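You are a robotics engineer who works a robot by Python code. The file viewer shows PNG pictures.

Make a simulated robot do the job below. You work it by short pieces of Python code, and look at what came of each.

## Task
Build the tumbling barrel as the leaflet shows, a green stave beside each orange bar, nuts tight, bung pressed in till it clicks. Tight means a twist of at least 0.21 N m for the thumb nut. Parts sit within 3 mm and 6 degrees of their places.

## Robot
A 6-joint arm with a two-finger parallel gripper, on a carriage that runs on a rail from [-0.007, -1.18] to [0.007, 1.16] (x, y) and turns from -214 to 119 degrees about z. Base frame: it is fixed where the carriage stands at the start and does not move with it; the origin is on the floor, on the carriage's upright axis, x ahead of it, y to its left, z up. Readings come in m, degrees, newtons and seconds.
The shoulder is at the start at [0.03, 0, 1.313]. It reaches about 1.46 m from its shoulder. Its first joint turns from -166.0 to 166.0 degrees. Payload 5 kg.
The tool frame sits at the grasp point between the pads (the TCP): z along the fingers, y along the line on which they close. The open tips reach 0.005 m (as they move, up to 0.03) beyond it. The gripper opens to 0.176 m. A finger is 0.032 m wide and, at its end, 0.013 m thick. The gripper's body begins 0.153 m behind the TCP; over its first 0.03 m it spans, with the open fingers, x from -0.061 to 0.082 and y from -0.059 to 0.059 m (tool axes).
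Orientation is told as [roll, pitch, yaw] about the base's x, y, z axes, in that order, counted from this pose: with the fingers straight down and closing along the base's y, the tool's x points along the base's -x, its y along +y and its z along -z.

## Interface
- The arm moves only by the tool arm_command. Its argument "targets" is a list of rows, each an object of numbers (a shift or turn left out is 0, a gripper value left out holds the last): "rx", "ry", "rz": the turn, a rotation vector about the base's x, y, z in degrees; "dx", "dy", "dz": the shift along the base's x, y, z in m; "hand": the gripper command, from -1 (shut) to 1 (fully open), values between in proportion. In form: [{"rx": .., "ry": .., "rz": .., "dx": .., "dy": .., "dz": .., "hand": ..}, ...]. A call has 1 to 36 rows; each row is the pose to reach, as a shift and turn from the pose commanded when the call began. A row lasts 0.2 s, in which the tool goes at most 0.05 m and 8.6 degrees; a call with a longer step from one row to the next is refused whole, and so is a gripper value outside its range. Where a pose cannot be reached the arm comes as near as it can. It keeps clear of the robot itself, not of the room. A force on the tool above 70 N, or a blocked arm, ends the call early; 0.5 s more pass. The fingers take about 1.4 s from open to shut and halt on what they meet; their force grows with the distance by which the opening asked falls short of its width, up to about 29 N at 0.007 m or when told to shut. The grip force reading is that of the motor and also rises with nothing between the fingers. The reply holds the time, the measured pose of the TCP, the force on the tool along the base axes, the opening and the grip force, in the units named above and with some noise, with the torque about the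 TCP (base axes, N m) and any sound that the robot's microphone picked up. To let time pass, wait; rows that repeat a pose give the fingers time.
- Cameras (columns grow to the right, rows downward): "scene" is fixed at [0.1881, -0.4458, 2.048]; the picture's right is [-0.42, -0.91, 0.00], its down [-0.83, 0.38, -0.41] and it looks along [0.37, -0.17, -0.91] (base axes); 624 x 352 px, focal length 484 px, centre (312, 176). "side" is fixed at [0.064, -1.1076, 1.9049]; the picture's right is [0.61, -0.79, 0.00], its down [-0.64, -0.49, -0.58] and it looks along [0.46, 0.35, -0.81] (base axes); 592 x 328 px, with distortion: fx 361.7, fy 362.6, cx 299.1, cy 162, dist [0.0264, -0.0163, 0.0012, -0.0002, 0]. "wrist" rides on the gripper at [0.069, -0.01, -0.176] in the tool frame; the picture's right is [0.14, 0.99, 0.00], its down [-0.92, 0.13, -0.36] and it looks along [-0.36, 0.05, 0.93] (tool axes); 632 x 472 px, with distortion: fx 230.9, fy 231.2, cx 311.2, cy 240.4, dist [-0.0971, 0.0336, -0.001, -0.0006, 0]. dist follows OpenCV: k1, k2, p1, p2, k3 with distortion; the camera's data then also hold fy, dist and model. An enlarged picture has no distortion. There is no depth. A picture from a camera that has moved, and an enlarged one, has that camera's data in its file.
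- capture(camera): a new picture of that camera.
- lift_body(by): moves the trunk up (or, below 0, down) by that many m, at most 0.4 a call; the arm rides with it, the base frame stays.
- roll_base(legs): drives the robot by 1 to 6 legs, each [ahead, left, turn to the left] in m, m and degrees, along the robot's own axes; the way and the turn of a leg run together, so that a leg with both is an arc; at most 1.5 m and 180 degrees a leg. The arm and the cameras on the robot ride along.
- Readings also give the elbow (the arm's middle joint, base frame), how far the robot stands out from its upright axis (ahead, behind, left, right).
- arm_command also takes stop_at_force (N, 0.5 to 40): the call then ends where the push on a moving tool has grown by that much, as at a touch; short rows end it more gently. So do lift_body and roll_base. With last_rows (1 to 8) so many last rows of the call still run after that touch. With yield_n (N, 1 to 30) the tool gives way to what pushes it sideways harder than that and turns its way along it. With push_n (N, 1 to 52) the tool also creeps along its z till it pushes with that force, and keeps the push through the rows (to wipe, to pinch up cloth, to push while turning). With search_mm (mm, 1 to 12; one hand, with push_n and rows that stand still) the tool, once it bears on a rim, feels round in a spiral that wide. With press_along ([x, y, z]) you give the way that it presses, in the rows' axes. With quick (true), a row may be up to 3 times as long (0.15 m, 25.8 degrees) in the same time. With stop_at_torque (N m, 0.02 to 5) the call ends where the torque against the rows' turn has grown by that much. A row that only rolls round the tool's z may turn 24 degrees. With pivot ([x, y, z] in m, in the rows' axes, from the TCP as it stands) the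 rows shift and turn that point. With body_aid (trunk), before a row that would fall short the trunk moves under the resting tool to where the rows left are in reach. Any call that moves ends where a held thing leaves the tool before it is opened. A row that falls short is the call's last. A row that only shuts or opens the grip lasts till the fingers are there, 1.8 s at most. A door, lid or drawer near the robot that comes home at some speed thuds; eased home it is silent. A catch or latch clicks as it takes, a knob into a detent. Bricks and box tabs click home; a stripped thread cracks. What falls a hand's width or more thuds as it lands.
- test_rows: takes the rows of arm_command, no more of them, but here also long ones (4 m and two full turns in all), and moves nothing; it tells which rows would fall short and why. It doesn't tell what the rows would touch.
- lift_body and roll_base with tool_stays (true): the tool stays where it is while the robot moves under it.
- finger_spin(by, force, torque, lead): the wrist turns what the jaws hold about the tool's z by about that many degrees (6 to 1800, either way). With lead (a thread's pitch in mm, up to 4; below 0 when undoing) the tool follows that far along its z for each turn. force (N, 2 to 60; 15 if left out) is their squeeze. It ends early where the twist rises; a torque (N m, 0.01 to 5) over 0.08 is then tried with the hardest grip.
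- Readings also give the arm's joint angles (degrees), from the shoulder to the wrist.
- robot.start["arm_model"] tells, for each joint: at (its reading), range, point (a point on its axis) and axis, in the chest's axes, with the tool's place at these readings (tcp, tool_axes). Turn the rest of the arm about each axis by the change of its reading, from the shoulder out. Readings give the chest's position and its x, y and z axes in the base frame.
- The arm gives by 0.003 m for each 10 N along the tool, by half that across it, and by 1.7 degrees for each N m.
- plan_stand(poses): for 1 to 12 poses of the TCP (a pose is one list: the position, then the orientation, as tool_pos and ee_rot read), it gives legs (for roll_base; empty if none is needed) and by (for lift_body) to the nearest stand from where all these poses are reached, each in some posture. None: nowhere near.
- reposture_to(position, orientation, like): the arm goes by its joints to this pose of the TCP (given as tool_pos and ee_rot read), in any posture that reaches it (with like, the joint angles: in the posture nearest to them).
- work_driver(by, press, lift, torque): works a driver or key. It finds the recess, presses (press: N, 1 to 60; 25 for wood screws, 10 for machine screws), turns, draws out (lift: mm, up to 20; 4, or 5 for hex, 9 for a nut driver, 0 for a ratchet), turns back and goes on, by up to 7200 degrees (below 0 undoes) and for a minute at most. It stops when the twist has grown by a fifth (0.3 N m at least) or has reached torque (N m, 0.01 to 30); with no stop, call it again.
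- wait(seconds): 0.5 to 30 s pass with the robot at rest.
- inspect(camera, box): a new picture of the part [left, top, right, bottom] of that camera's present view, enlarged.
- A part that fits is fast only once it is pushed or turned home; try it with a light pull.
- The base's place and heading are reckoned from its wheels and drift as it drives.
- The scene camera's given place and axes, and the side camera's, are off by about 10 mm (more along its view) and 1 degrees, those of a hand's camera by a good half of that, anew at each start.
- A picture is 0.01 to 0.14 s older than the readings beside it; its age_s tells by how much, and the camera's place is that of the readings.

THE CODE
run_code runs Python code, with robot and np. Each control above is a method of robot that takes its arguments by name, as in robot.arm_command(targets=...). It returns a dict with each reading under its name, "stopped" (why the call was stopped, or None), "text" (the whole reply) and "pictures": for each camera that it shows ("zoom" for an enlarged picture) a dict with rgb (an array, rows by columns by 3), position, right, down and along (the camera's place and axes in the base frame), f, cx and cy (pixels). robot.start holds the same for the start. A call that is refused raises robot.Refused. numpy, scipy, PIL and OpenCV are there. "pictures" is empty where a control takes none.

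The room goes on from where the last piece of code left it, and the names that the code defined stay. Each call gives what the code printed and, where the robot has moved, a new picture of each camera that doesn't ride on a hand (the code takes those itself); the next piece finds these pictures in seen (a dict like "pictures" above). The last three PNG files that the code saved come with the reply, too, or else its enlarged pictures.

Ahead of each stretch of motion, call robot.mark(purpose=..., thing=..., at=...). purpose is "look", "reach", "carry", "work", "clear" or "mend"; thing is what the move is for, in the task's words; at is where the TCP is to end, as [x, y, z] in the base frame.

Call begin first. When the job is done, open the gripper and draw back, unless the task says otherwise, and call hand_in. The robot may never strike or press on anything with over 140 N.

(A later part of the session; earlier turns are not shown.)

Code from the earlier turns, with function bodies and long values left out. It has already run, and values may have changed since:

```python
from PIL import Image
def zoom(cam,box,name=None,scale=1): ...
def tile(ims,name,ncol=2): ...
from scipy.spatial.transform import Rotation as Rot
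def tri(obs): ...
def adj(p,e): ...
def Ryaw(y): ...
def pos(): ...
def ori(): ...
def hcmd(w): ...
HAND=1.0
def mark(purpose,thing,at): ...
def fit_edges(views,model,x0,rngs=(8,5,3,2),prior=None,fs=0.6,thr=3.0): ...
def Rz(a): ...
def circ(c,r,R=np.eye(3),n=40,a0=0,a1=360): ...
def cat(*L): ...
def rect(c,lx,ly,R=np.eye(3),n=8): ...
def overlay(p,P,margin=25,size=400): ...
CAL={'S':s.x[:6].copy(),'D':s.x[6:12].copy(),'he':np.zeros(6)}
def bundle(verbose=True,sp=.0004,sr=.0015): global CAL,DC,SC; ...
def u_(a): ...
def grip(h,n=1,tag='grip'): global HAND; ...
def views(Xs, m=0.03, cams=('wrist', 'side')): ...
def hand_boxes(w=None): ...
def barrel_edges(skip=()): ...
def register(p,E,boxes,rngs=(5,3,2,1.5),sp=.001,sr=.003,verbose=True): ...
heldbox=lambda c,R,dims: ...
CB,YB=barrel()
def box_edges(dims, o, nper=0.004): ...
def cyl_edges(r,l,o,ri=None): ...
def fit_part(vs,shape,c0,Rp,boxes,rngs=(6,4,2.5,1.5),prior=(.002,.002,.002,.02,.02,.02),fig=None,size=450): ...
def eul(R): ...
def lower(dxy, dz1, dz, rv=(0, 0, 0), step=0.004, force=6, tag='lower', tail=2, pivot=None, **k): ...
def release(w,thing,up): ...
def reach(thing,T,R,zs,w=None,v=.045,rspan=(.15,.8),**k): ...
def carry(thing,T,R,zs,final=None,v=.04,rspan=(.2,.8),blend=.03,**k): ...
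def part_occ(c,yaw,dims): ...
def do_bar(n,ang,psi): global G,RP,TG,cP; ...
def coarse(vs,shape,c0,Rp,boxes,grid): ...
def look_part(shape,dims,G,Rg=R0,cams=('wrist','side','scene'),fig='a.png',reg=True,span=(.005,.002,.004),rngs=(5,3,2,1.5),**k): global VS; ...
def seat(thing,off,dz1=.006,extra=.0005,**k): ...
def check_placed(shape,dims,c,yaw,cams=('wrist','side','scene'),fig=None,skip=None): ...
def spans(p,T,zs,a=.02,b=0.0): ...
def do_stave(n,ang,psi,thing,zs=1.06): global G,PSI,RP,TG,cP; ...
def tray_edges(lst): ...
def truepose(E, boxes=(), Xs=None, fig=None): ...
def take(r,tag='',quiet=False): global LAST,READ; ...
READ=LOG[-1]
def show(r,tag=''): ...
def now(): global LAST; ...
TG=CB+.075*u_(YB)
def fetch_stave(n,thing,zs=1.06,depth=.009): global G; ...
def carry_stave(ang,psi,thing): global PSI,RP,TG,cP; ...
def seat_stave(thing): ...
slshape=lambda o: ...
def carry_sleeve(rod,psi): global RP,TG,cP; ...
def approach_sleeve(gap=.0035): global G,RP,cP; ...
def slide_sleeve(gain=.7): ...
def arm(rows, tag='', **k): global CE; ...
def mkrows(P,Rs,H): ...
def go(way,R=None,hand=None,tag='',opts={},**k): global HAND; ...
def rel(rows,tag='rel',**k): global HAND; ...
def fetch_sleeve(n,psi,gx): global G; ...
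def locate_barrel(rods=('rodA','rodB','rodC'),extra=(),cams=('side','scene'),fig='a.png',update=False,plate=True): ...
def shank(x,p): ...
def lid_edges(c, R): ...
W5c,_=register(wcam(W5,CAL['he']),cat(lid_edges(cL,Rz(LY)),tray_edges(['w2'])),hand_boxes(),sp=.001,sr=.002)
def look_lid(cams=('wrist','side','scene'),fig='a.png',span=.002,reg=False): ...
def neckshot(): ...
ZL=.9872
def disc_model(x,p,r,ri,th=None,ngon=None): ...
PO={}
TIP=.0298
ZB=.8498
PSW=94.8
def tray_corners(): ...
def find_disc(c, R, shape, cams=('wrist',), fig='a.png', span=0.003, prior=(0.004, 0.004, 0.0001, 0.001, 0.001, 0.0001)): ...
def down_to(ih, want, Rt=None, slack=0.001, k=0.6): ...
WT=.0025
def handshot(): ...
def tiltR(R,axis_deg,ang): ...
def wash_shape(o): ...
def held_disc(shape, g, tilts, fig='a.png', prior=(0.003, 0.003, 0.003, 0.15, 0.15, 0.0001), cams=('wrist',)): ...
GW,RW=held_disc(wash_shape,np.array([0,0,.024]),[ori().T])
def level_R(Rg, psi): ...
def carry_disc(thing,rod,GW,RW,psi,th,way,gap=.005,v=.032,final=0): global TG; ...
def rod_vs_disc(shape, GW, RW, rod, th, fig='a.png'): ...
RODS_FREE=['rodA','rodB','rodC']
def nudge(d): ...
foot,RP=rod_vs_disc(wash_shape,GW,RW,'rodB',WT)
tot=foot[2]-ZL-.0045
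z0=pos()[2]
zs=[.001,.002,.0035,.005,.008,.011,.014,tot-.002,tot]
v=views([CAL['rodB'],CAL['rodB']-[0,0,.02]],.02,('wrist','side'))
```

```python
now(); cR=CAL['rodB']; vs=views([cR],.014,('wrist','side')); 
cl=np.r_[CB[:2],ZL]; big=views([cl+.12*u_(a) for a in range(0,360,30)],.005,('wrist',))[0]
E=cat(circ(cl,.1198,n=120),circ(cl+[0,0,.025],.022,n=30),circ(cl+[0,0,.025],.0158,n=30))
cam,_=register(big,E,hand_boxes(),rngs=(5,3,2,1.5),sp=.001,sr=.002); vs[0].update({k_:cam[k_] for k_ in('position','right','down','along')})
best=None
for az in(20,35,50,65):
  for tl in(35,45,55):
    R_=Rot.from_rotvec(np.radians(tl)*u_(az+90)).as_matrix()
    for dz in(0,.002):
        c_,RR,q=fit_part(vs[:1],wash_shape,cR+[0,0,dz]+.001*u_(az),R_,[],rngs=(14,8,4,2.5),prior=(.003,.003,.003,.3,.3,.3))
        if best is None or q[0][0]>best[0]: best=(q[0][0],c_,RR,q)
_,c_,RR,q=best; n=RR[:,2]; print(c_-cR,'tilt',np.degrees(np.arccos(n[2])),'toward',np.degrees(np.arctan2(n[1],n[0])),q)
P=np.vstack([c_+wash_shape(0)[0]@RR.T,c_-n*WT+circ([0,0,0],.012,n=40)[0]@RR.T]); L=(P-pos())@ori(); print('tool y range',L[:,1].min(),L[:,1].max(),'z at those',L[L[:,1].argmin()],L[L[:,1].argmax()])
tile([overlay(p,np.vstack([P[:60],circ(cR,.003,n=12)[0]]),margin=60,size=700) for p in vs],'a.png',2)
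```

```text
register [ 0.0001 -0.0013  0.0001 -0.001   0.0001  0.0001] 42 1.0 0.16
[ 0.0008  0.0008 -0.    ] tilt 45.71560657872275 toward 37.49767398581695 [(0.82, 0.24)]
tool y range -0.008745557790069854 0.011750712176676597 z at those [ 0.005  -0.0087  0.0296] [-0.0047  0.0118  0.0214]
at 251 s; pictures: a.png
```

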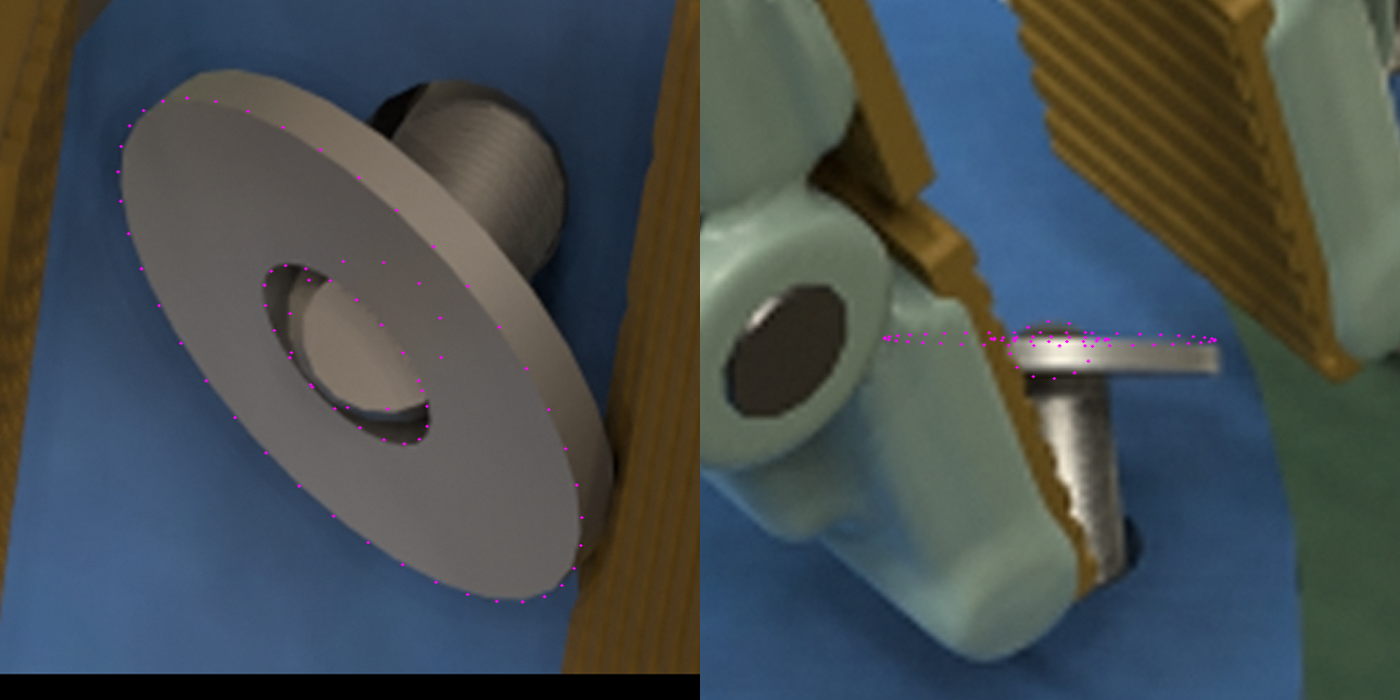

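```python
mark('mend','washer',pos())
grip(hcmd(.029),tag='open'); r=take(robot.wait(seconds=.5),'wait'); now()
v=views([CAL['rodB'],CAL['rodB']-[0,0,.02]],.02,('wrist','side')); tile([x['rgb'] for x in v],'a.png',2)
```

```text
open t 251.3 pos [0.7357, -0.4268, 1.032] rot [-11.2, -1.2, 80.3] F [0.5, 0.2, -0.1] T [0.03, 0.0, 0.01] open 0.0292 grip 0.0
   > mean force: [0.18, -0.27, -0.13]
wait t 251.8 pos [0.7358, -0.4269, 1.032] rot [-11.2, -1.2, 80.3] F [0.1, 0.1, 0.4] T [0.02, 0.02, -0.02] open 0.0292 grip 0.0
   > mean force: [0.25, -0.27, 0.42]
at 252 s; pictures: scene, side, a.png
```

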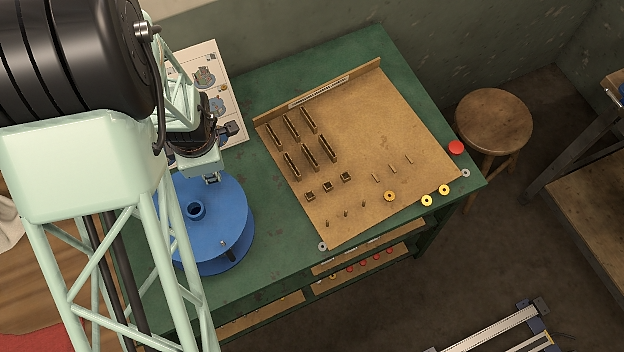

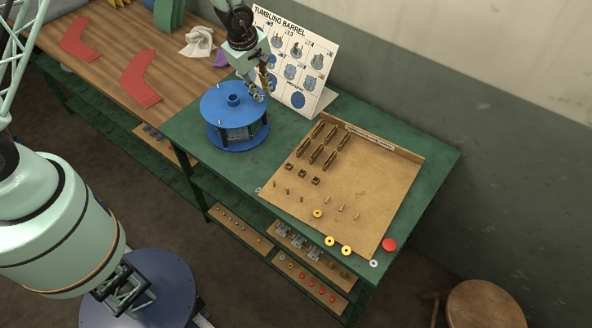

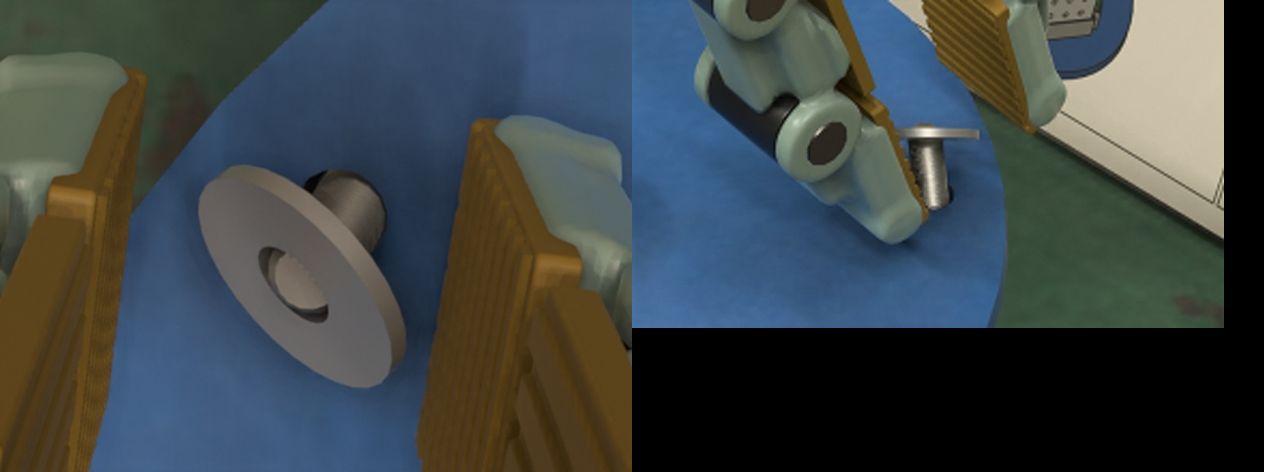

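```python
now(); CE=pos().copy()
def edge2(): return pos()+ori()@[0,READ['opening']/2,.028]   # lower edge of the +y pad
ax=u_(-9.7); print('pad edge',edge2(),'from the axis',np.dot(edge2()-CAL['rodB'],ax))
s_=-.006-np.dot(edge2()-CAL['rodB'],ax); up=1.0190-edge2()[2]
mark('mend','washer',pos()+ax*s_+[0,0,.003])
rel([-.0015*ax+[0,0,.003],-.0015*ax+[0,0,.011],-.001*ax+[0,0,up],s_*.6*ax+[0,0,up+.001],s_*ax+[0,0,up]],tag='over')
print('pad edge',edge2(),'from the axis',np.dot(edge2()-CAL['rodB'],ax))
v=views([CAL['rodB'],CAL['rodB']-[0,0,.01]],.02,('wrist','side')); tile([x['rgb'] for x in v],'a.png',2)
```

```text
pad edge [ 0.7272 -0.4237  1.001 ] from the axis -0.01208503110898243
over t 253.2 pos [0.7414, -0.4265, 1.0492] rot [-11.2, -1.2, 80.4] F [1.3, -0.6, 0.2] T [-0.02, 0.04, 0.03] open 0.0292 grip 0.0
   err [0.3 0.4 0.1]
pad edge [ 0.7333 -0.4243  1.0191] from the axis -0.005910024195015823
at 253 s; pictures: scene, side, a.png
```

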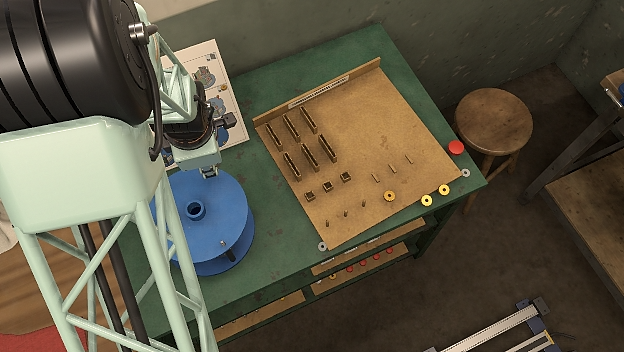

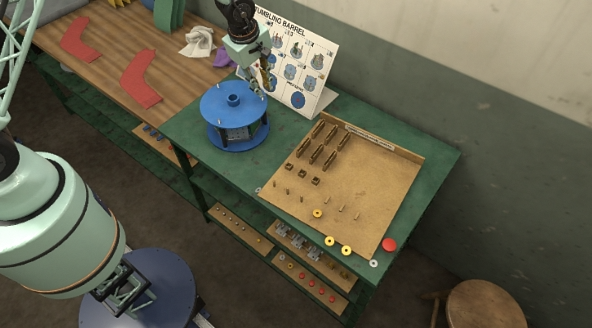

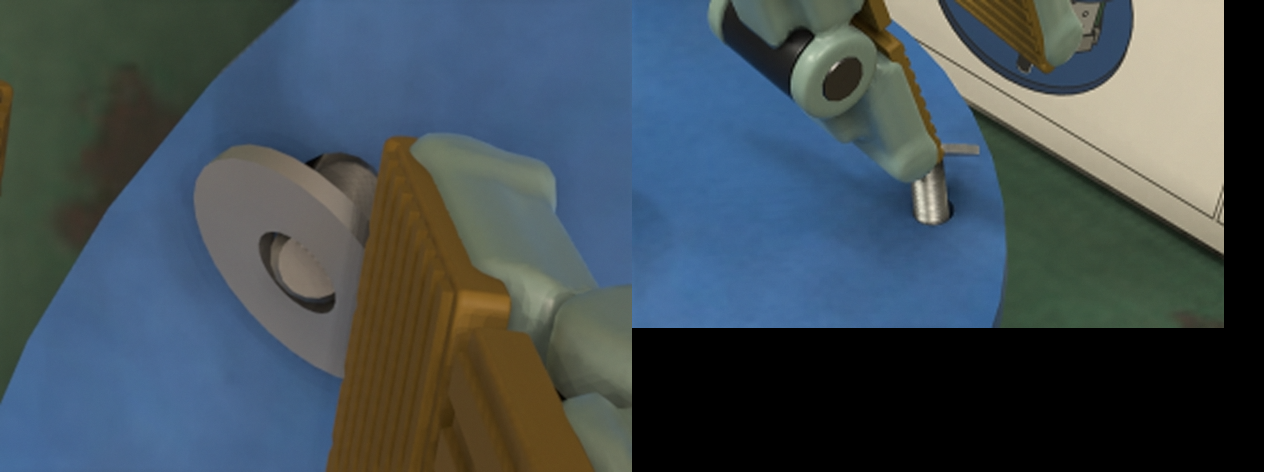

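```python
mark('mend','washer',pos()-[0,0,.013])
rel([[.0004,0,-z] for z in(.002,.004,.0055,.007,.0085,.010,.0115,.013)],stop_at_force=4,tag='press'); print('pad edge',edge2(),'from the axis',np.dot(edge2()-CAL['rodB'],ax))
v=views([CAL['rodB'],CAL['rodB']-[0,0,.02]],.02,('wrist','side')); tile([x['rgb'] for x in v],'a.png',2)
```

```text
press t 254.6 pos [0.7408, -0.4266, 1.0449] rot [-11.3, -1.2, 80.3] F [-0.7, 1.1, 0.6] T [0.02, 0.03, 0.01] open 0.0292 grip 0.5
   > stopped in row 5: the force on the tool changed by as much as was asked; the commanded pose now lies on the row's line, as far along as the tool got
pad edge [ 0.7317 -0.4243  1.0152] from the axis -0.00752113870796134
at 255 s; pictures: scene, side, a.png
```

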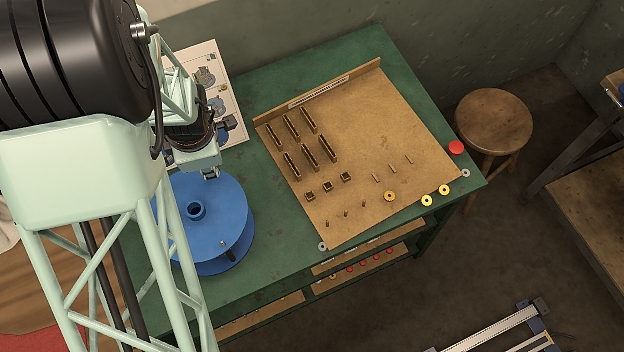

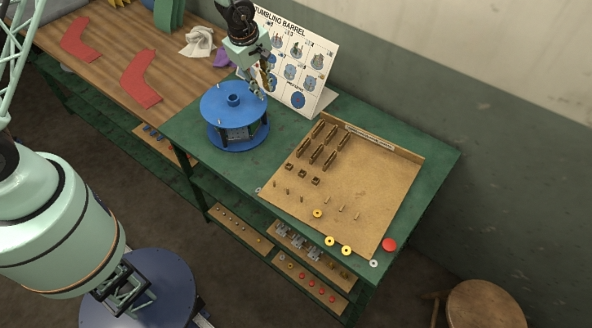

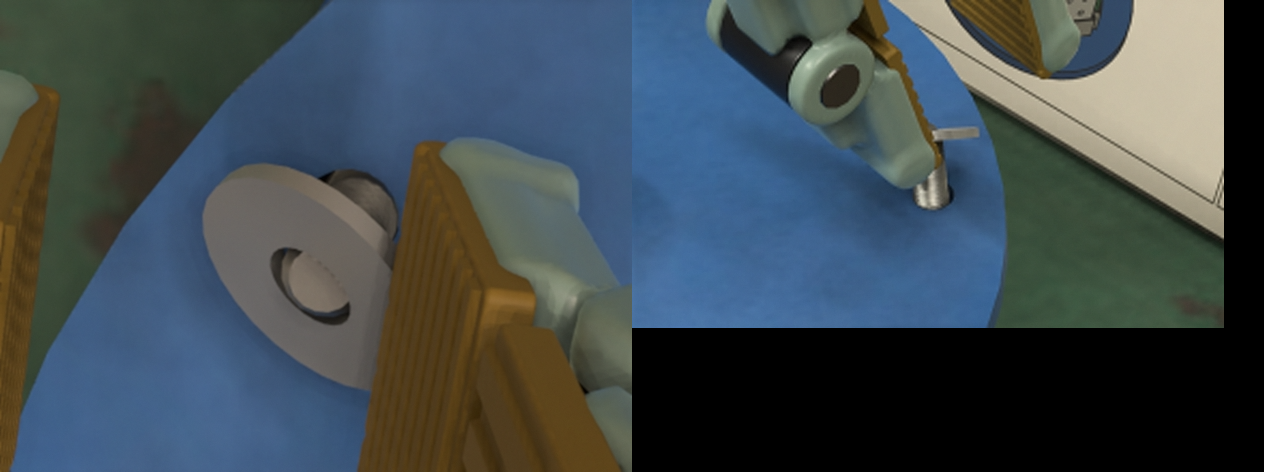

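```python
mark('mend','washer',pos()+.0045*u_(222)-[0,0,.009])
rel([h*u_(222)-[0,0,z] for h,z in((.001,.001),(.002,.0022),(.003,.004),(.0038,.006),(.0043,.008),(.0045,.010))],stop_at_force=6,tag='press'); print('pad edge',edge2(),'from the axis',np.dot(edge2()-CAL['rodB'],ax))
v=views([CAL['rodB'],CAL['rodB']-[0,0,.02]],.02,('wrist','side')); tile([x['rgb'] for x in v],'a.png',2)
```

```text
press t 256.3 pos [0.7393, -0.4308, 1.0351] rot [-11.3, -1.2, 80.3] F [-0.4, -1.1, 0.2] T [0.01, 0.01, 0.0] open 0.0292 grip 0.0
   err [ 1.8 -1.  -0.8]
pad edge [ 0.7303 -0.4284  1.0044] from the axis -0.008269233498953433
at 256 s; pictures: scene, side, a.png
```

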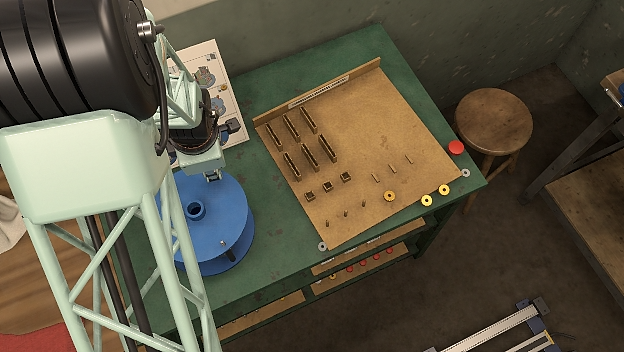

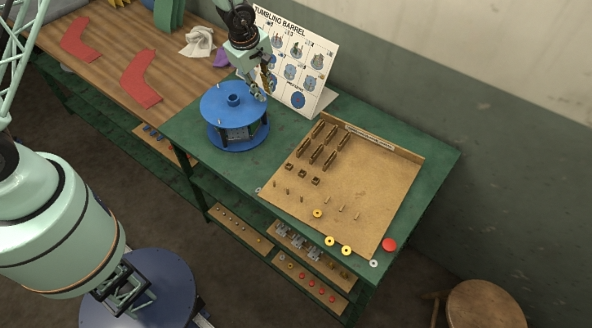

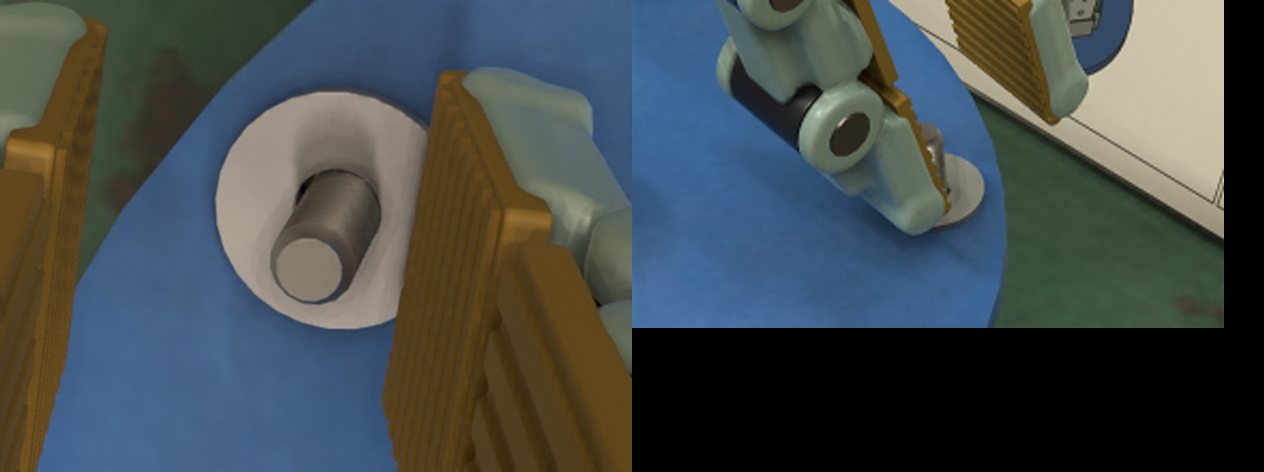

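```python
cW=PO['w3'][:3]; Rt=Ryaw(PSW); GX=-.0058
F=np.r_[cW[:2],ZB+TIP]-Rt@[GX,0,0]; T=F+[0,0,.016]
mark('reach','washer',F); p=pos()
go([[p[0]-.002,p[1],1.065],[.70,-.56,1.055],[T[0],T[1],.96],T],Rt,hcmd(.034),rspan=(.08,.7),hspan=(.25,.7),v=.048,blend=.03)
ih,_=find_disc(cW,np.eye(3),wash_shape); Image.fromarray(handshot()).save('b.png'); print(READ['joint angles'])
```

```text
go(19) t 260.6 pos [0.5187, -1.0473, 0.8929] rot [0.0, -0.6, 95.0] F [-0.1, -1.0, 0.2] T [0.01, 0.01, 0.0] open 0.0335 grip 0.1
   err [ 1.8  0.7 -2.5]
seen at [ 0.5166 -1.0418  0.8522] map [ 0.5162 -1.042   0.8523] in tool [-0.0051  0.0014  0.0411] [(0.97, 0.63)]
[57.6, 62.6, 0.0, 79.9, 0.5, 38.0, -153.2]
at 261 s; pictures: scene, side, a.png, b.png
```

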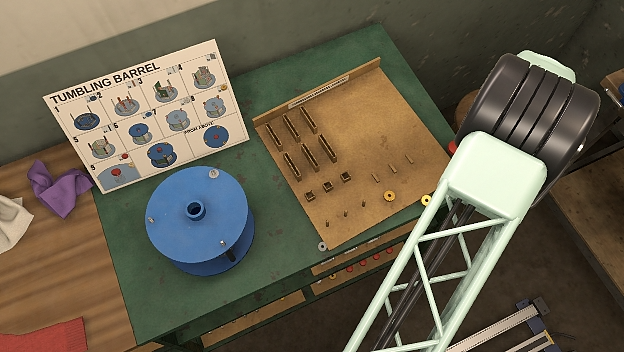

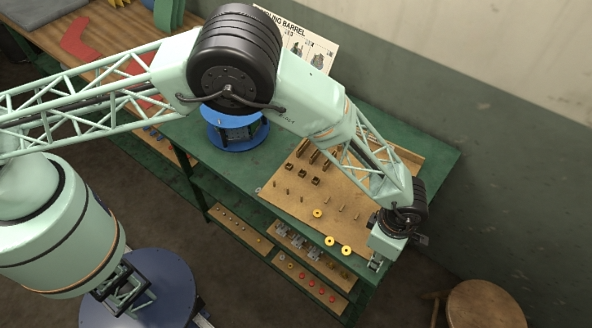

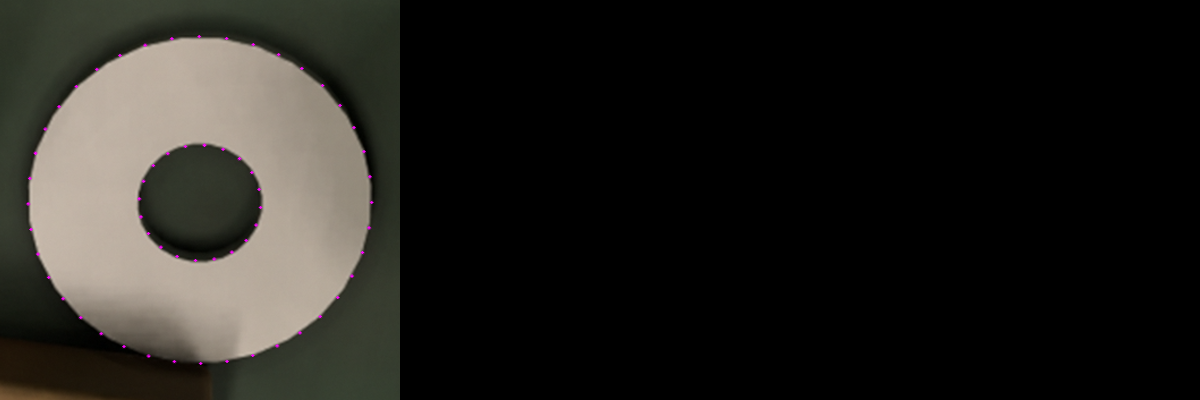

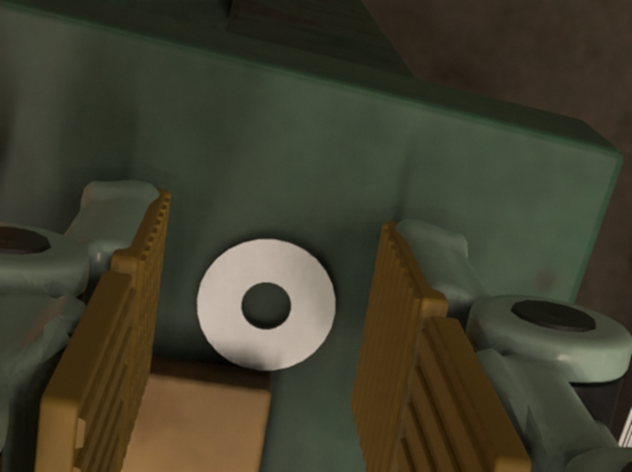

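```python
down_to(ih,[-.0068,0,TIP-WT],Rt,slack=.001,k=.4)
r=rel([[0,0,0]]*3,push_n=6,tag='touch')
ims=[handshot()]
assert pos()[2]<.883
grip(hcmd(.0227)); now(); ims.append(handshot()); tile(ims,'a.png',2)
```

```text
down t 261.7 pos [0.5175, -1.0513, 0.8822] rot [0.1, -0.3, 94.8] F [0.8, -0.5, 0.0] T [-0.03, 0.01, -0.02] open 0.0335 grip 0.1
   err [ 1.  -1.3  0.3]
touch t 262.5 pos [0.5173, -1.0496, 0.8793] rot [0.0, -0.2, 94.8] F [-1.3, 1.5, 7.2] T [-0.06, -0.01, 0.02] open 0.0335 grip 0.0
   > mean force: [-0.35, 0.38, 2.81]
grip t 263.3 pos [0.5173, -1.0497, 0.8789] rot [0.3, -0.3, 94.7] F [0.1, 1.7, 3.3] T [-0.02, -0.1, 0.03] open 0.0231 grip 0.4
   > mean force: [-0.51, 0.6, 6.15]
at 263 s; pictures: scene, side, a.png
```

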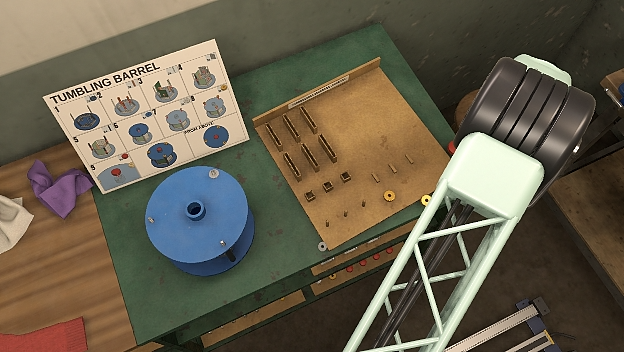

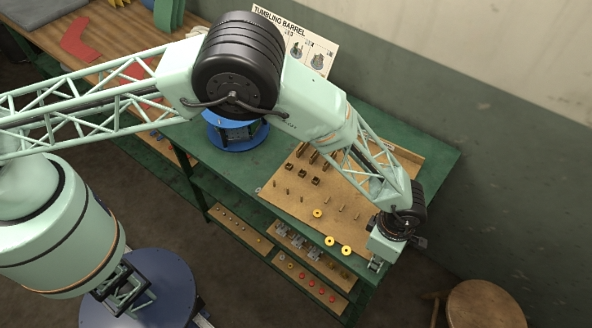

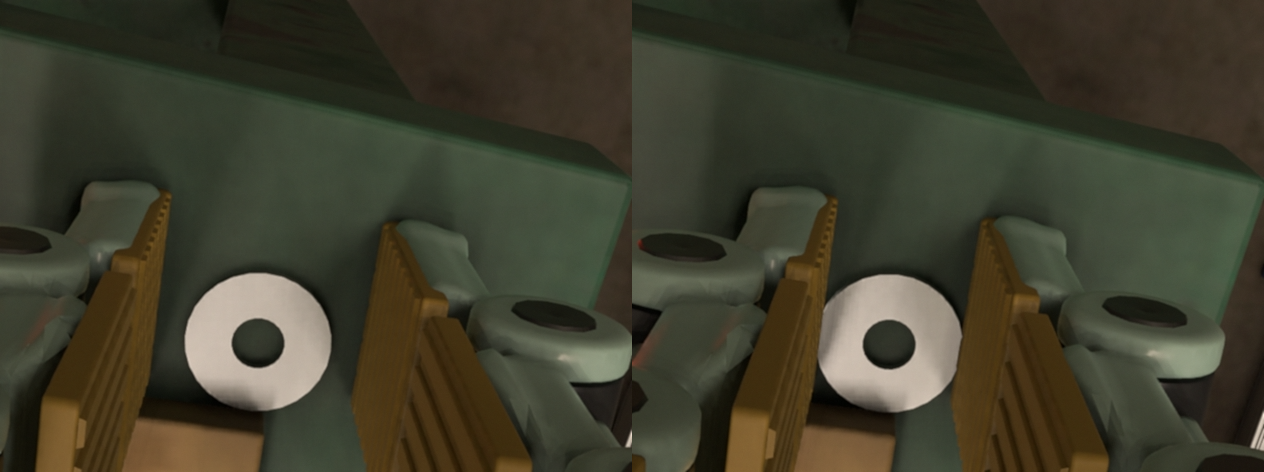

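```python
CORN=np.array([-.0157,0,.028])
Rt=tiltR(Ryaw(PSW),PSW-90,-42); T=np.r_[cW[:2],ZB+.012]-Rt@CORN
rows=mkrows([pos()+[0,0,.012],T],[ori(),Rt],[None,None]); print(robot.test_rows(targets=rows)['text'],T)
# the ribs on the tray
RIB=[]
for a,b in(((1473,700),(885,774)),((1575,644),(971,821)),((1676,589),(1062,870))):
    X=tri([(SC,a),(DC,b)])[0]
    x,q=fit_edges([SC,DC,W5c],lambda x,p:rect(x[:3],x[3],x[4],Rz(4.8),8),np.r_[X,.028,.007],rngs=(5,3,2,1.5)); print(x,q); RIB.append(x[:3])
# the leaflet's corners
for a,b in(((215,39),(339,46)),((42,96),(253,4)),((249,139),(311,120)),((102,193),(236,74))):
    print(tri([(adj(robot.start['pictures']['scene'],CAL['S']),a),(adj(robot.start['pictures']['side'],CAL['D']),b)]))
```

```text
every row is in reach [ 0.5156 -1.035   0.8931]
[ 0.6052 -0.8118  0.8671  0.0292  0.0074] [(1.0, 0.17), (0.97, 0.21), (0.91, 0.33)]
[ 0.6096 -0.8666  0.8672  0.0293  0.0075] [(1.0, 0.14), (0.97, 0.07), (1.0, 0.18)]
[ 0.6141 -0.9213  0.8673  0.0293  0.0075] [(1.0, 0.19), (1.0, 0.09), (1.0, 0.24)]
(array([ 1.0133, -0.5582,  1.1141]), [0.0006432580841591214, 0.0006432580841589006])
(array([ 1.0322, -0.1374,  1.1124]), [0.0025517280242372377, 0.00255172802423737])
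(array([ 0.8685, -0.5511,  0.8517]), [0.00012790610260274236, 0.00012790610260298582])
(array([ 0.8865, -0.1312,  0.8527]), [0.0005122452992135553, 0.0005122452992134767])
at 263 s; pictures: scene, side
```

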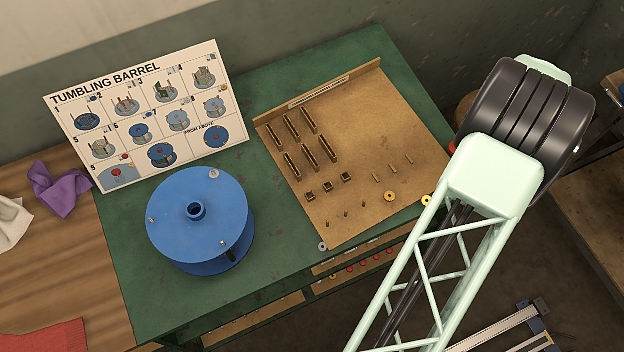

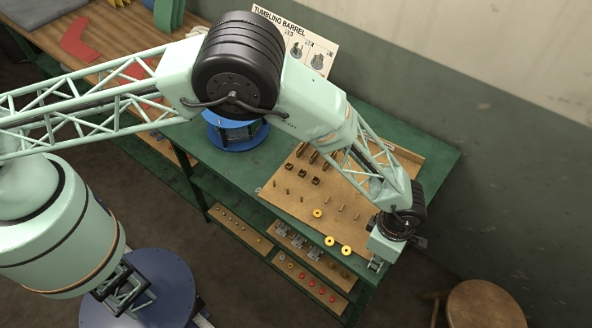

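```python
def path_pt(pts,Rs,g,hands=None,tag='path',**k):
    # rows for a point g (tool frame) that goes through pts with orientations Rs
    global HAND
    rows=mkrows([np.array(p)-R@g for p,R in zip(pts,Rs)],Rs,hands or [None]*len(pts))
    r=arm(rows,tag,**k)
    if hands and hands[-1] is not None: HAND=hands[-1]
    return r
def slerp(Ra,Rb,t): return Rot.from_rotvec(Rot.from_matrix(Rb@Ra.T).as_rotvec()*t).as_matrix()@Ra
mark('mend','washer',np.r_[cW[:2],ZB]-Rt@CORN)
grip(hcmd(.034),tag='open'); now(); CE=pos()-[0,0,.001]
c0=pos()+ori()@CORN; Ra=ori(); c1=np.r_[cW[:2],ZB+.012]
ts=[0,.04,.17,.34,.52,.70,.86,.96,1]; hs=[.006,.013,.016,.016,.016,.015,.014,.0125,.012]
path_pt([np.r_[c0[:2]+(c1-c0)[:2]*min(1,.15+2*t),ZB+h] for t,h in zip(ts,hs)],[slerp(Ra,Rt,t) for t in ts],CORN); print(READ['joint angles'])
ih,_=find_disc(cW,np.eye(3),wash_shape); Image.fromarray(zoom('wrist',[255,185,385,285])['rgb']).save('b.png')
```

```text
open t 264.1 pos [0.5174, -1.0499, 0.879] rot [0.1, -0.1, 94.7] F [-0.2, 0.0, 5.3] T [-0.03, -0.01, -0.05] open 0.0333 grip 0.0
   > mean force: [0.01, 0.17, 5.24]
path t 267.3 pos [0.5148, -1.0356, 0.8915] rot [-0.2, 41.3, 95.0] F [0.2, -0.5, -0.7] T [0.0, 0.01, 0.03] open 0.0343 grip 0.0
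   err [-1.2 -0.7 -2.3]
[49.1, 60.3, 0.0, 109.3, -135.7, 33.3, -10.9]
seen at [ 0.5164 -1.0431  0.8522] map [ 0.5162 -1.042   0.8523] in tool [-0.0196 -0.0016  0.0334] [(0.55, 0.91)]
at 267 s; pictures: scene, side, a.png, b.png
```

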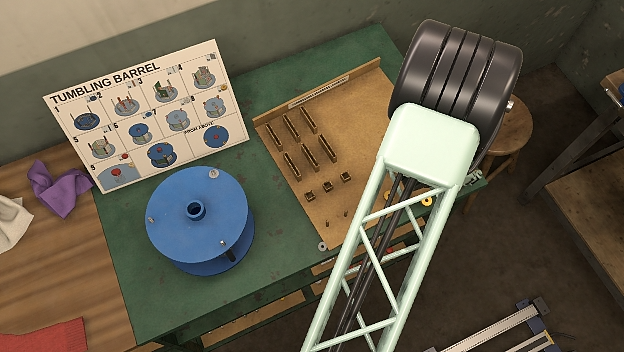

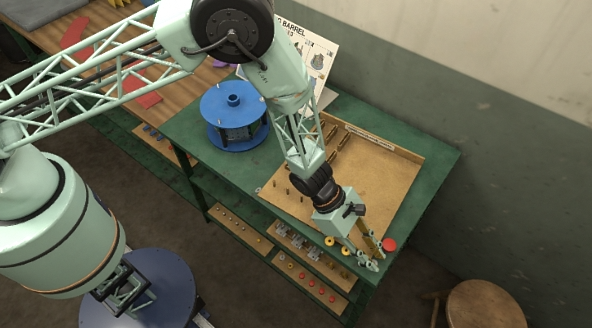

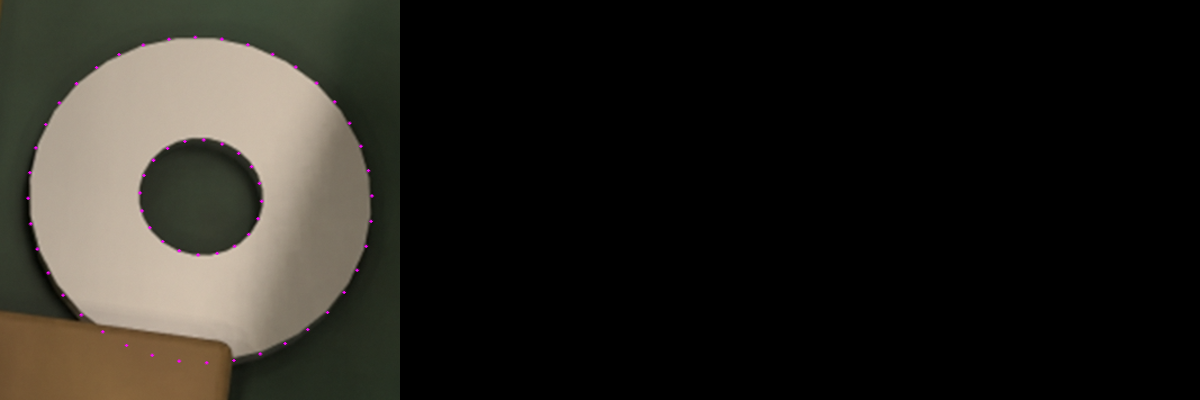

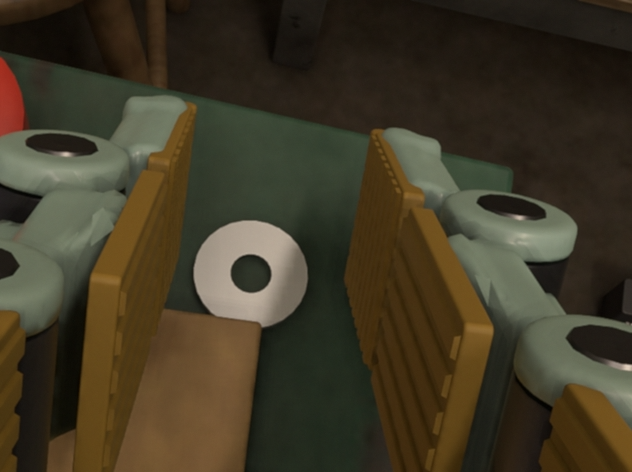

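```python
d=ori()@(ih-CORN)-[0,0,WT]+[0,0,.0012]+.4*(pos()-CE); print(d)
rel([d*[.7,.7,.3],d*[1,1,.65],d*[1,1,.9],d],tag='down')
r=rel([[0,0,0]]*3,push_n=5,press_along=[0,0,-1],tag='touch'); print('corner',pos()+ori()@CORN)
def handshot2(): return zoom('wrist',[265,205,365,280])['rgb']
ims=[handshot2()]; ih,_=find_disc(cW,np.eye(3),wash_shape,fig=None); print('washer from corner',ori()@(ih-CORN))
grip(hcmd(.0223)); now(); ims.append(handshot2()); v=views([cW],.02,('side',)); ims.append(v[0]['rgb']); tile(ims,'a.png',3)
```

```text
[ 0.0013 -0.0007 -0.0085]
down t 268.4 pos [0.5167, -1.036, 0.8837] rot [0.1, 41.4, 95.1] F [0.5, 0.2, 0.8] T [0.0, -0.01, -0.01] open 0.0336 grip 0.0
   err [ 0.1 -0.4 -0.3]
touch t 269.2 pos [0.5166, -1.0358, 0.8827] rot [0.0, 41.5, 94.9] F [0.0, 0.6, 4.9] T [-0.04, 0.02, 0.0] open 0.0336 grip 0.1
   > mean force: [-0.4, 0.24, 2.86]
corner [ 0.5176 -1.0428  0.851 ]
seen at [ 0.5177 -1.0429  0.8522] map [ 0.5162 -1.042   0.8523] in tool [-0.0147  0.0002  0.0268] [(0.6, 0.73)]
washer from corner [-0.0002 -0.      0.0015]
grip t 270.0 pos [0.5163, -1.0354, 0.8822] rot [-0.2, 41.8, 94.9] F [0.8, 0.0, 4.7] T [-0.03, 0.0, -0.03] open 0.0222 grip 3.1
   > mean force: [-0.12, -0.07, 4.99]
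at 270 s; pictures: scene, side, a.png
```

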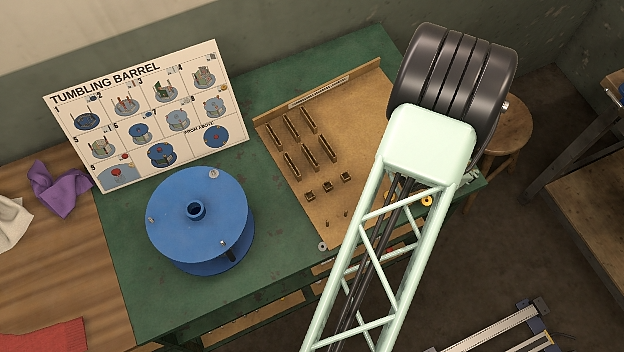

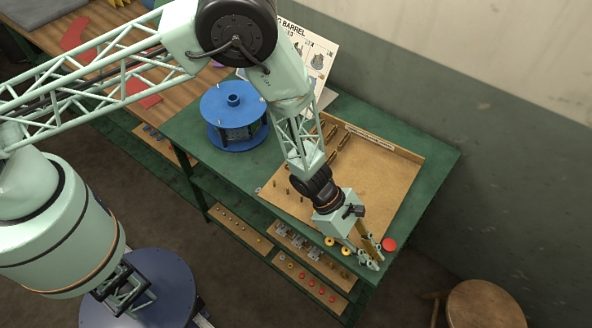

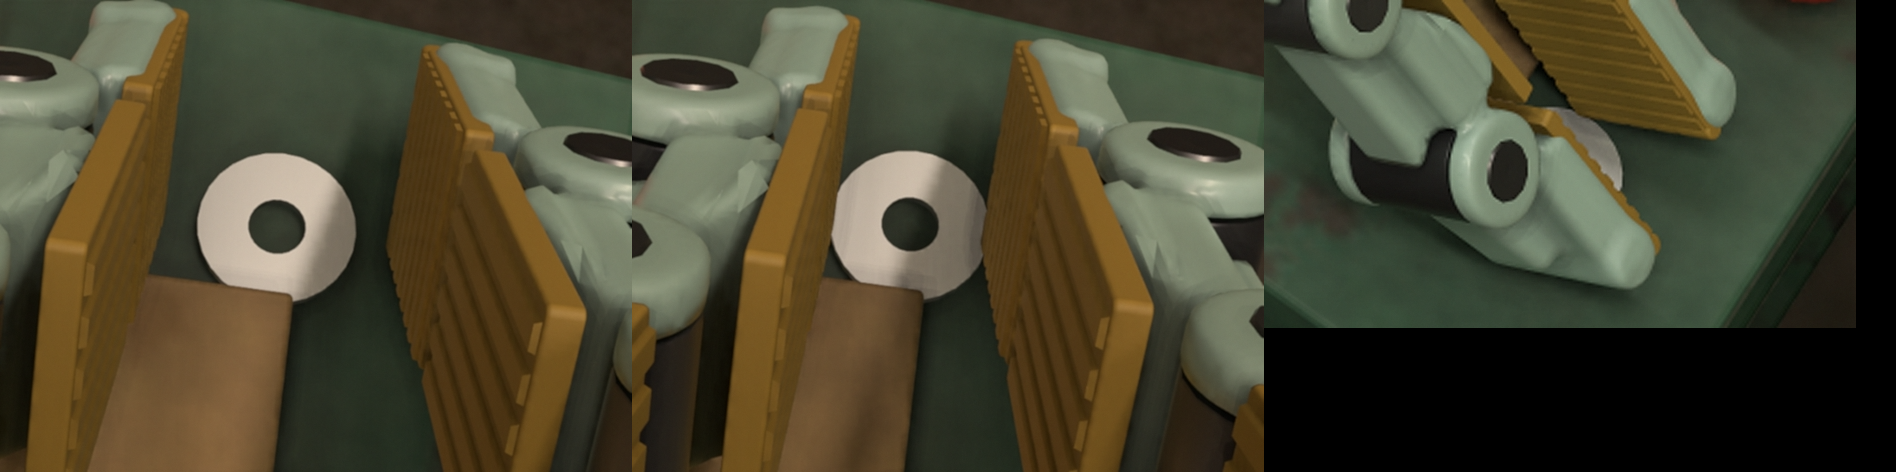

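```python
mark('carry','washer',CAL['rodC']+[0,0,.015])
rel([[0,-.0005,.002],[0,-.001,.005],[0,-.001,.009]],tag='lift')
GW,RW=held_disc(wash_shape,np.array([-.0147,0,.0268]),[ori().T],cams=('wrist','side'))
```

```text
lift t 271.1 pos [0.5169, -1.037, 0.8888] rot [0.0, 41.6, 95.0] F [1.0, -0.9, -0.3] T [-0.01, 0.0, 0.05] open 0.0222 grip 2.8
   err [ 0.7  0.8 -2.8]
held at [-0.0155  0.0007  0.0287] normal in tool [ 0.6305 -0.1324 -0.7649] world [ 0.5183 -1.0428  0.8565] tilt [7.1459 3.0194] [(0.37, 0.58), (0.9, 0.18)]
at 271 s; pictures: scene, side, a.png
```

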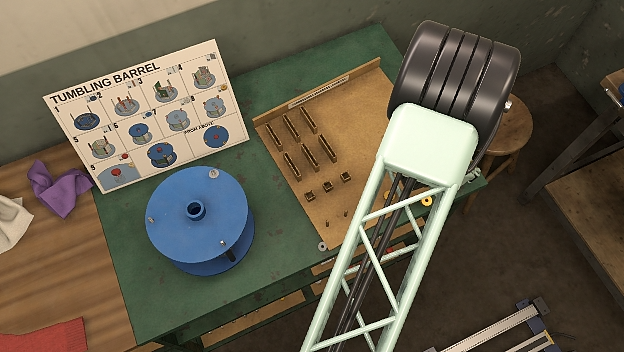

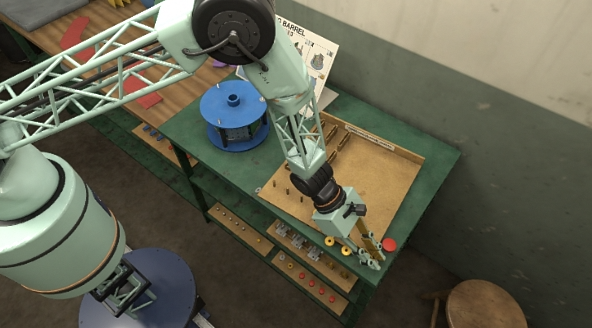

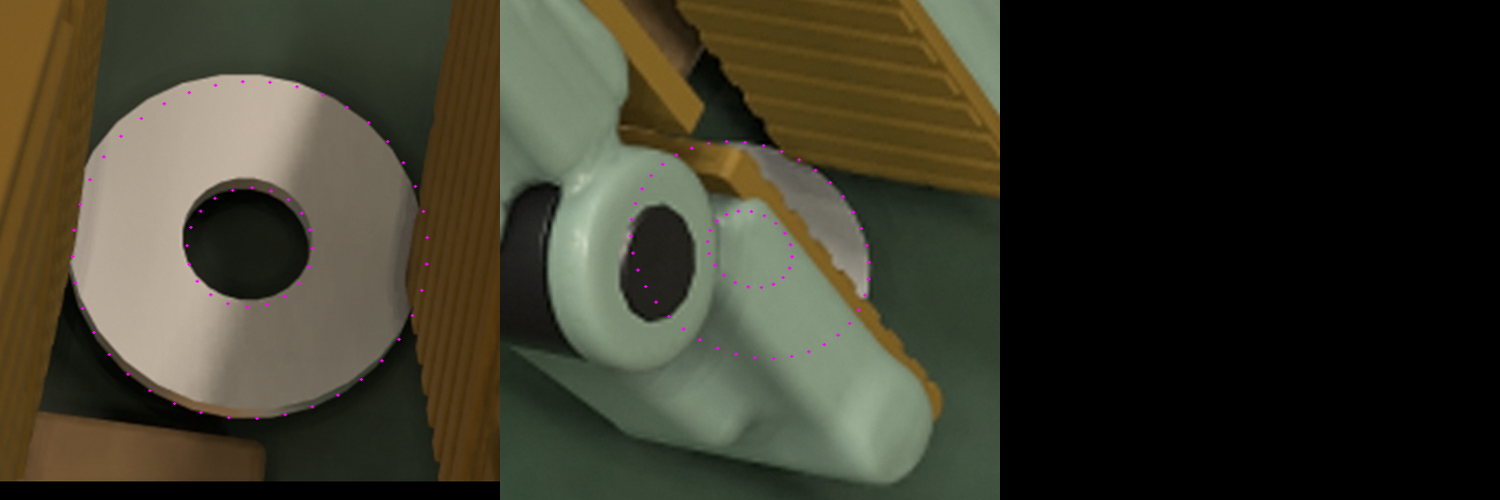

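```python
GW=np.array([-.0147,0,.0270]); RW=ori().T.copy()
Ra=ori(); Rb=Rz(-62)@tiltR(Ryaw(PSW),PSW-90,-42); c0=pos()+Ra@GW; c1=RIB[2]+[0,0,WT+.006]
n=14; u=np.cumsum(np.minimum(1,np.minimum(np.arange(n)+.5,n-np.arange(n)-.5)/3)); u/=u[-1]
pts=[]; Rs=[]
for t in u:
    h=np.clip((t-.1)/.8,0,1); z=c0[2]+(.888-c0[2])*min(1,t/.17) if t<.8 else .888+(c1[2]-.888)*(t-.8)/.2
    pts.append(np.r_[c0[:2]+(c1-c0)[:2]*h,z]); Rs.append(slerp(Ra,Rb,h))
print(robot.test_rows(targets=mkrows([p-R@GW for p,R in zip(pts,Rs)],Rs,[None]*n))['text'])
mark('carry','washer',RIB[2]-Rb@GW)
path_pt(pts,Rs,GW); print(READ['joint angles'])
GW2,RW2=held_disc(wash_shape,GW,[RW],cams=('wrist',),prior=(.002,.002,.001,.1,.1,.0001),fig=None)
v=views([RIB[2],pos()+ori()@GW],.02,('wrist','side')); cw=pos()+ori()@GW2; print('washer',cw,'rib',RIB[2])
tile([overlay(p,np.vstack([rect(RIB[2],.0293,.0075,Rz(4.8))[0],circ(cw,.012)[0]]),margin=50,size=600) for p in v],'a.png',2)
```

```text
every row is in reach
path t 274.1 pos [0.6192, -0.9178, 0.9033] rot [0.5, 41.3, 33.1] F [-1.0, 0.2, -0.6] T [-0.04, 0.04, 0.01] open 0.0222 grip 2.3
   err [-0.5 -0.2 -2.5]
[33.9, 68.8, 0.0, 74.7, -42.7, 63.5, -38.1]
held at [-0.0148  0.0003  0.0278] normal in tool [ 0.6067  0.0085 -0.7949] world [ 0.6133 -0.9213  0.8726] tilt [3.588  2.7157] [(0.48, 0.53)]
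washer [ 0.613  -0.9214  0.8726] rib [ 0.6141 -0.9213  0.8673]
at 274 s; pictures: scene, side, a.png
```

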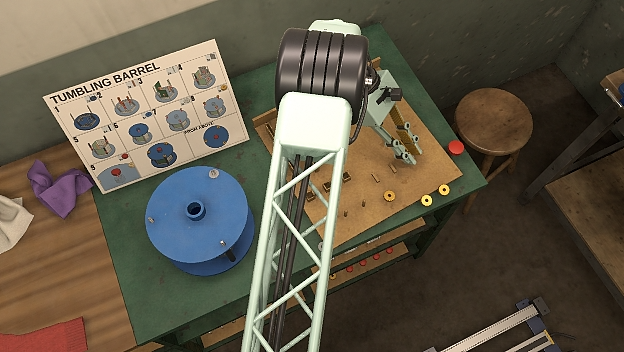

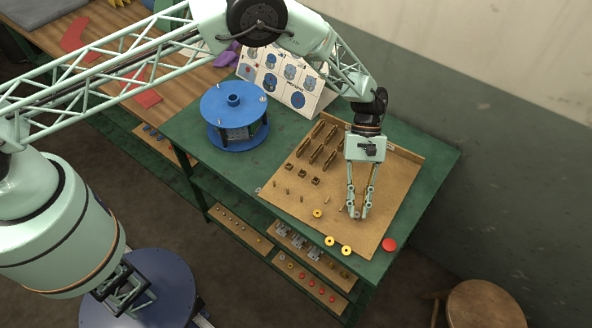

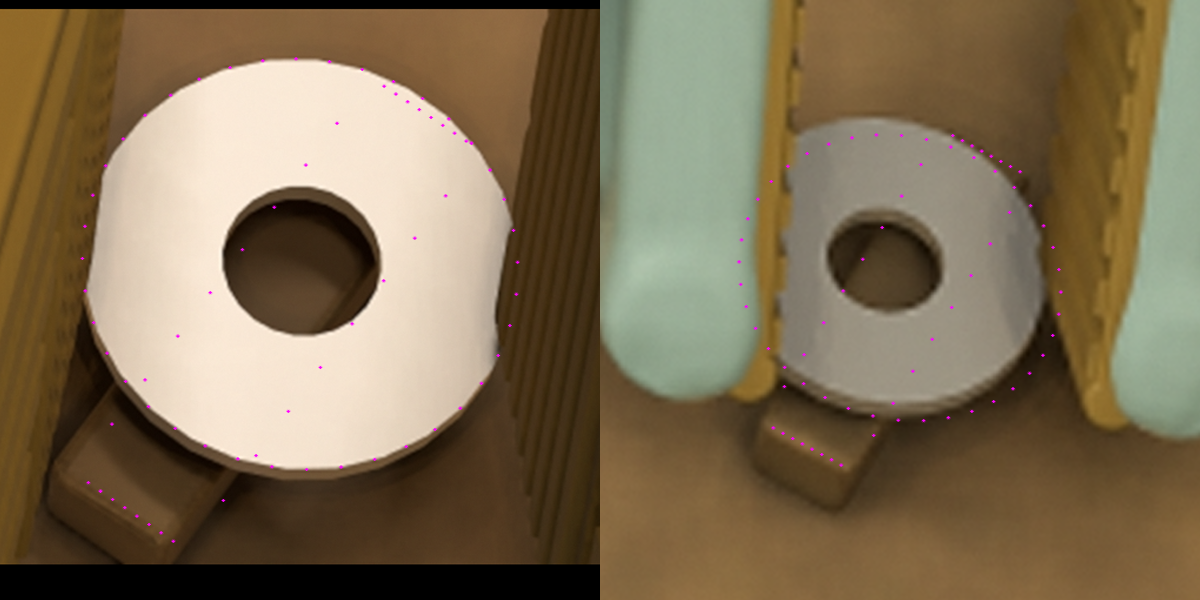

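```python
z0=pos()[2]; mark('work','washer',pos()-[0,0,.009])
rel([[.0005,0,-z] for z in(.002,.004,.006,.008,.0095,.0105)],stop_at_force=14,tag='press'); print('went',z0-pos()[2],'corner',pos()+ori()@CORN)
cw=np.r_[cw[:2],RIB[2][2]+WT]
GW2,RW2=held_disc(wash_shape,ori().T@(cw-pos()),[ori().T],cams=('wrist','side'),prior=(.002,.002,.002,.1,.1,.0001))
```

```text
press t 275.6 pos [0.6192, -0.917, 0.8942] rot [0.4, 41.3, 33.1] F [-0.3, 0.1, 2.0] T [0.0, 0.05, -0.03] open 0.0222 grip 2.2
   err [-1.   0.1  0.7]
went 0.008241088037306943 corner [ 0.6135 -0.9212  0.8637]
held at [-0.0107  0.0002  0.0236] normal in tool [ 0.6709  0.0001 -0.7415] world [ 0.613  -0.922   0.8711] tilt [-0.1608 -0.2651] [(0.63, 0.69), (0.31, 1.2)]
at 276 s; pictures: scene, side, a.png
```

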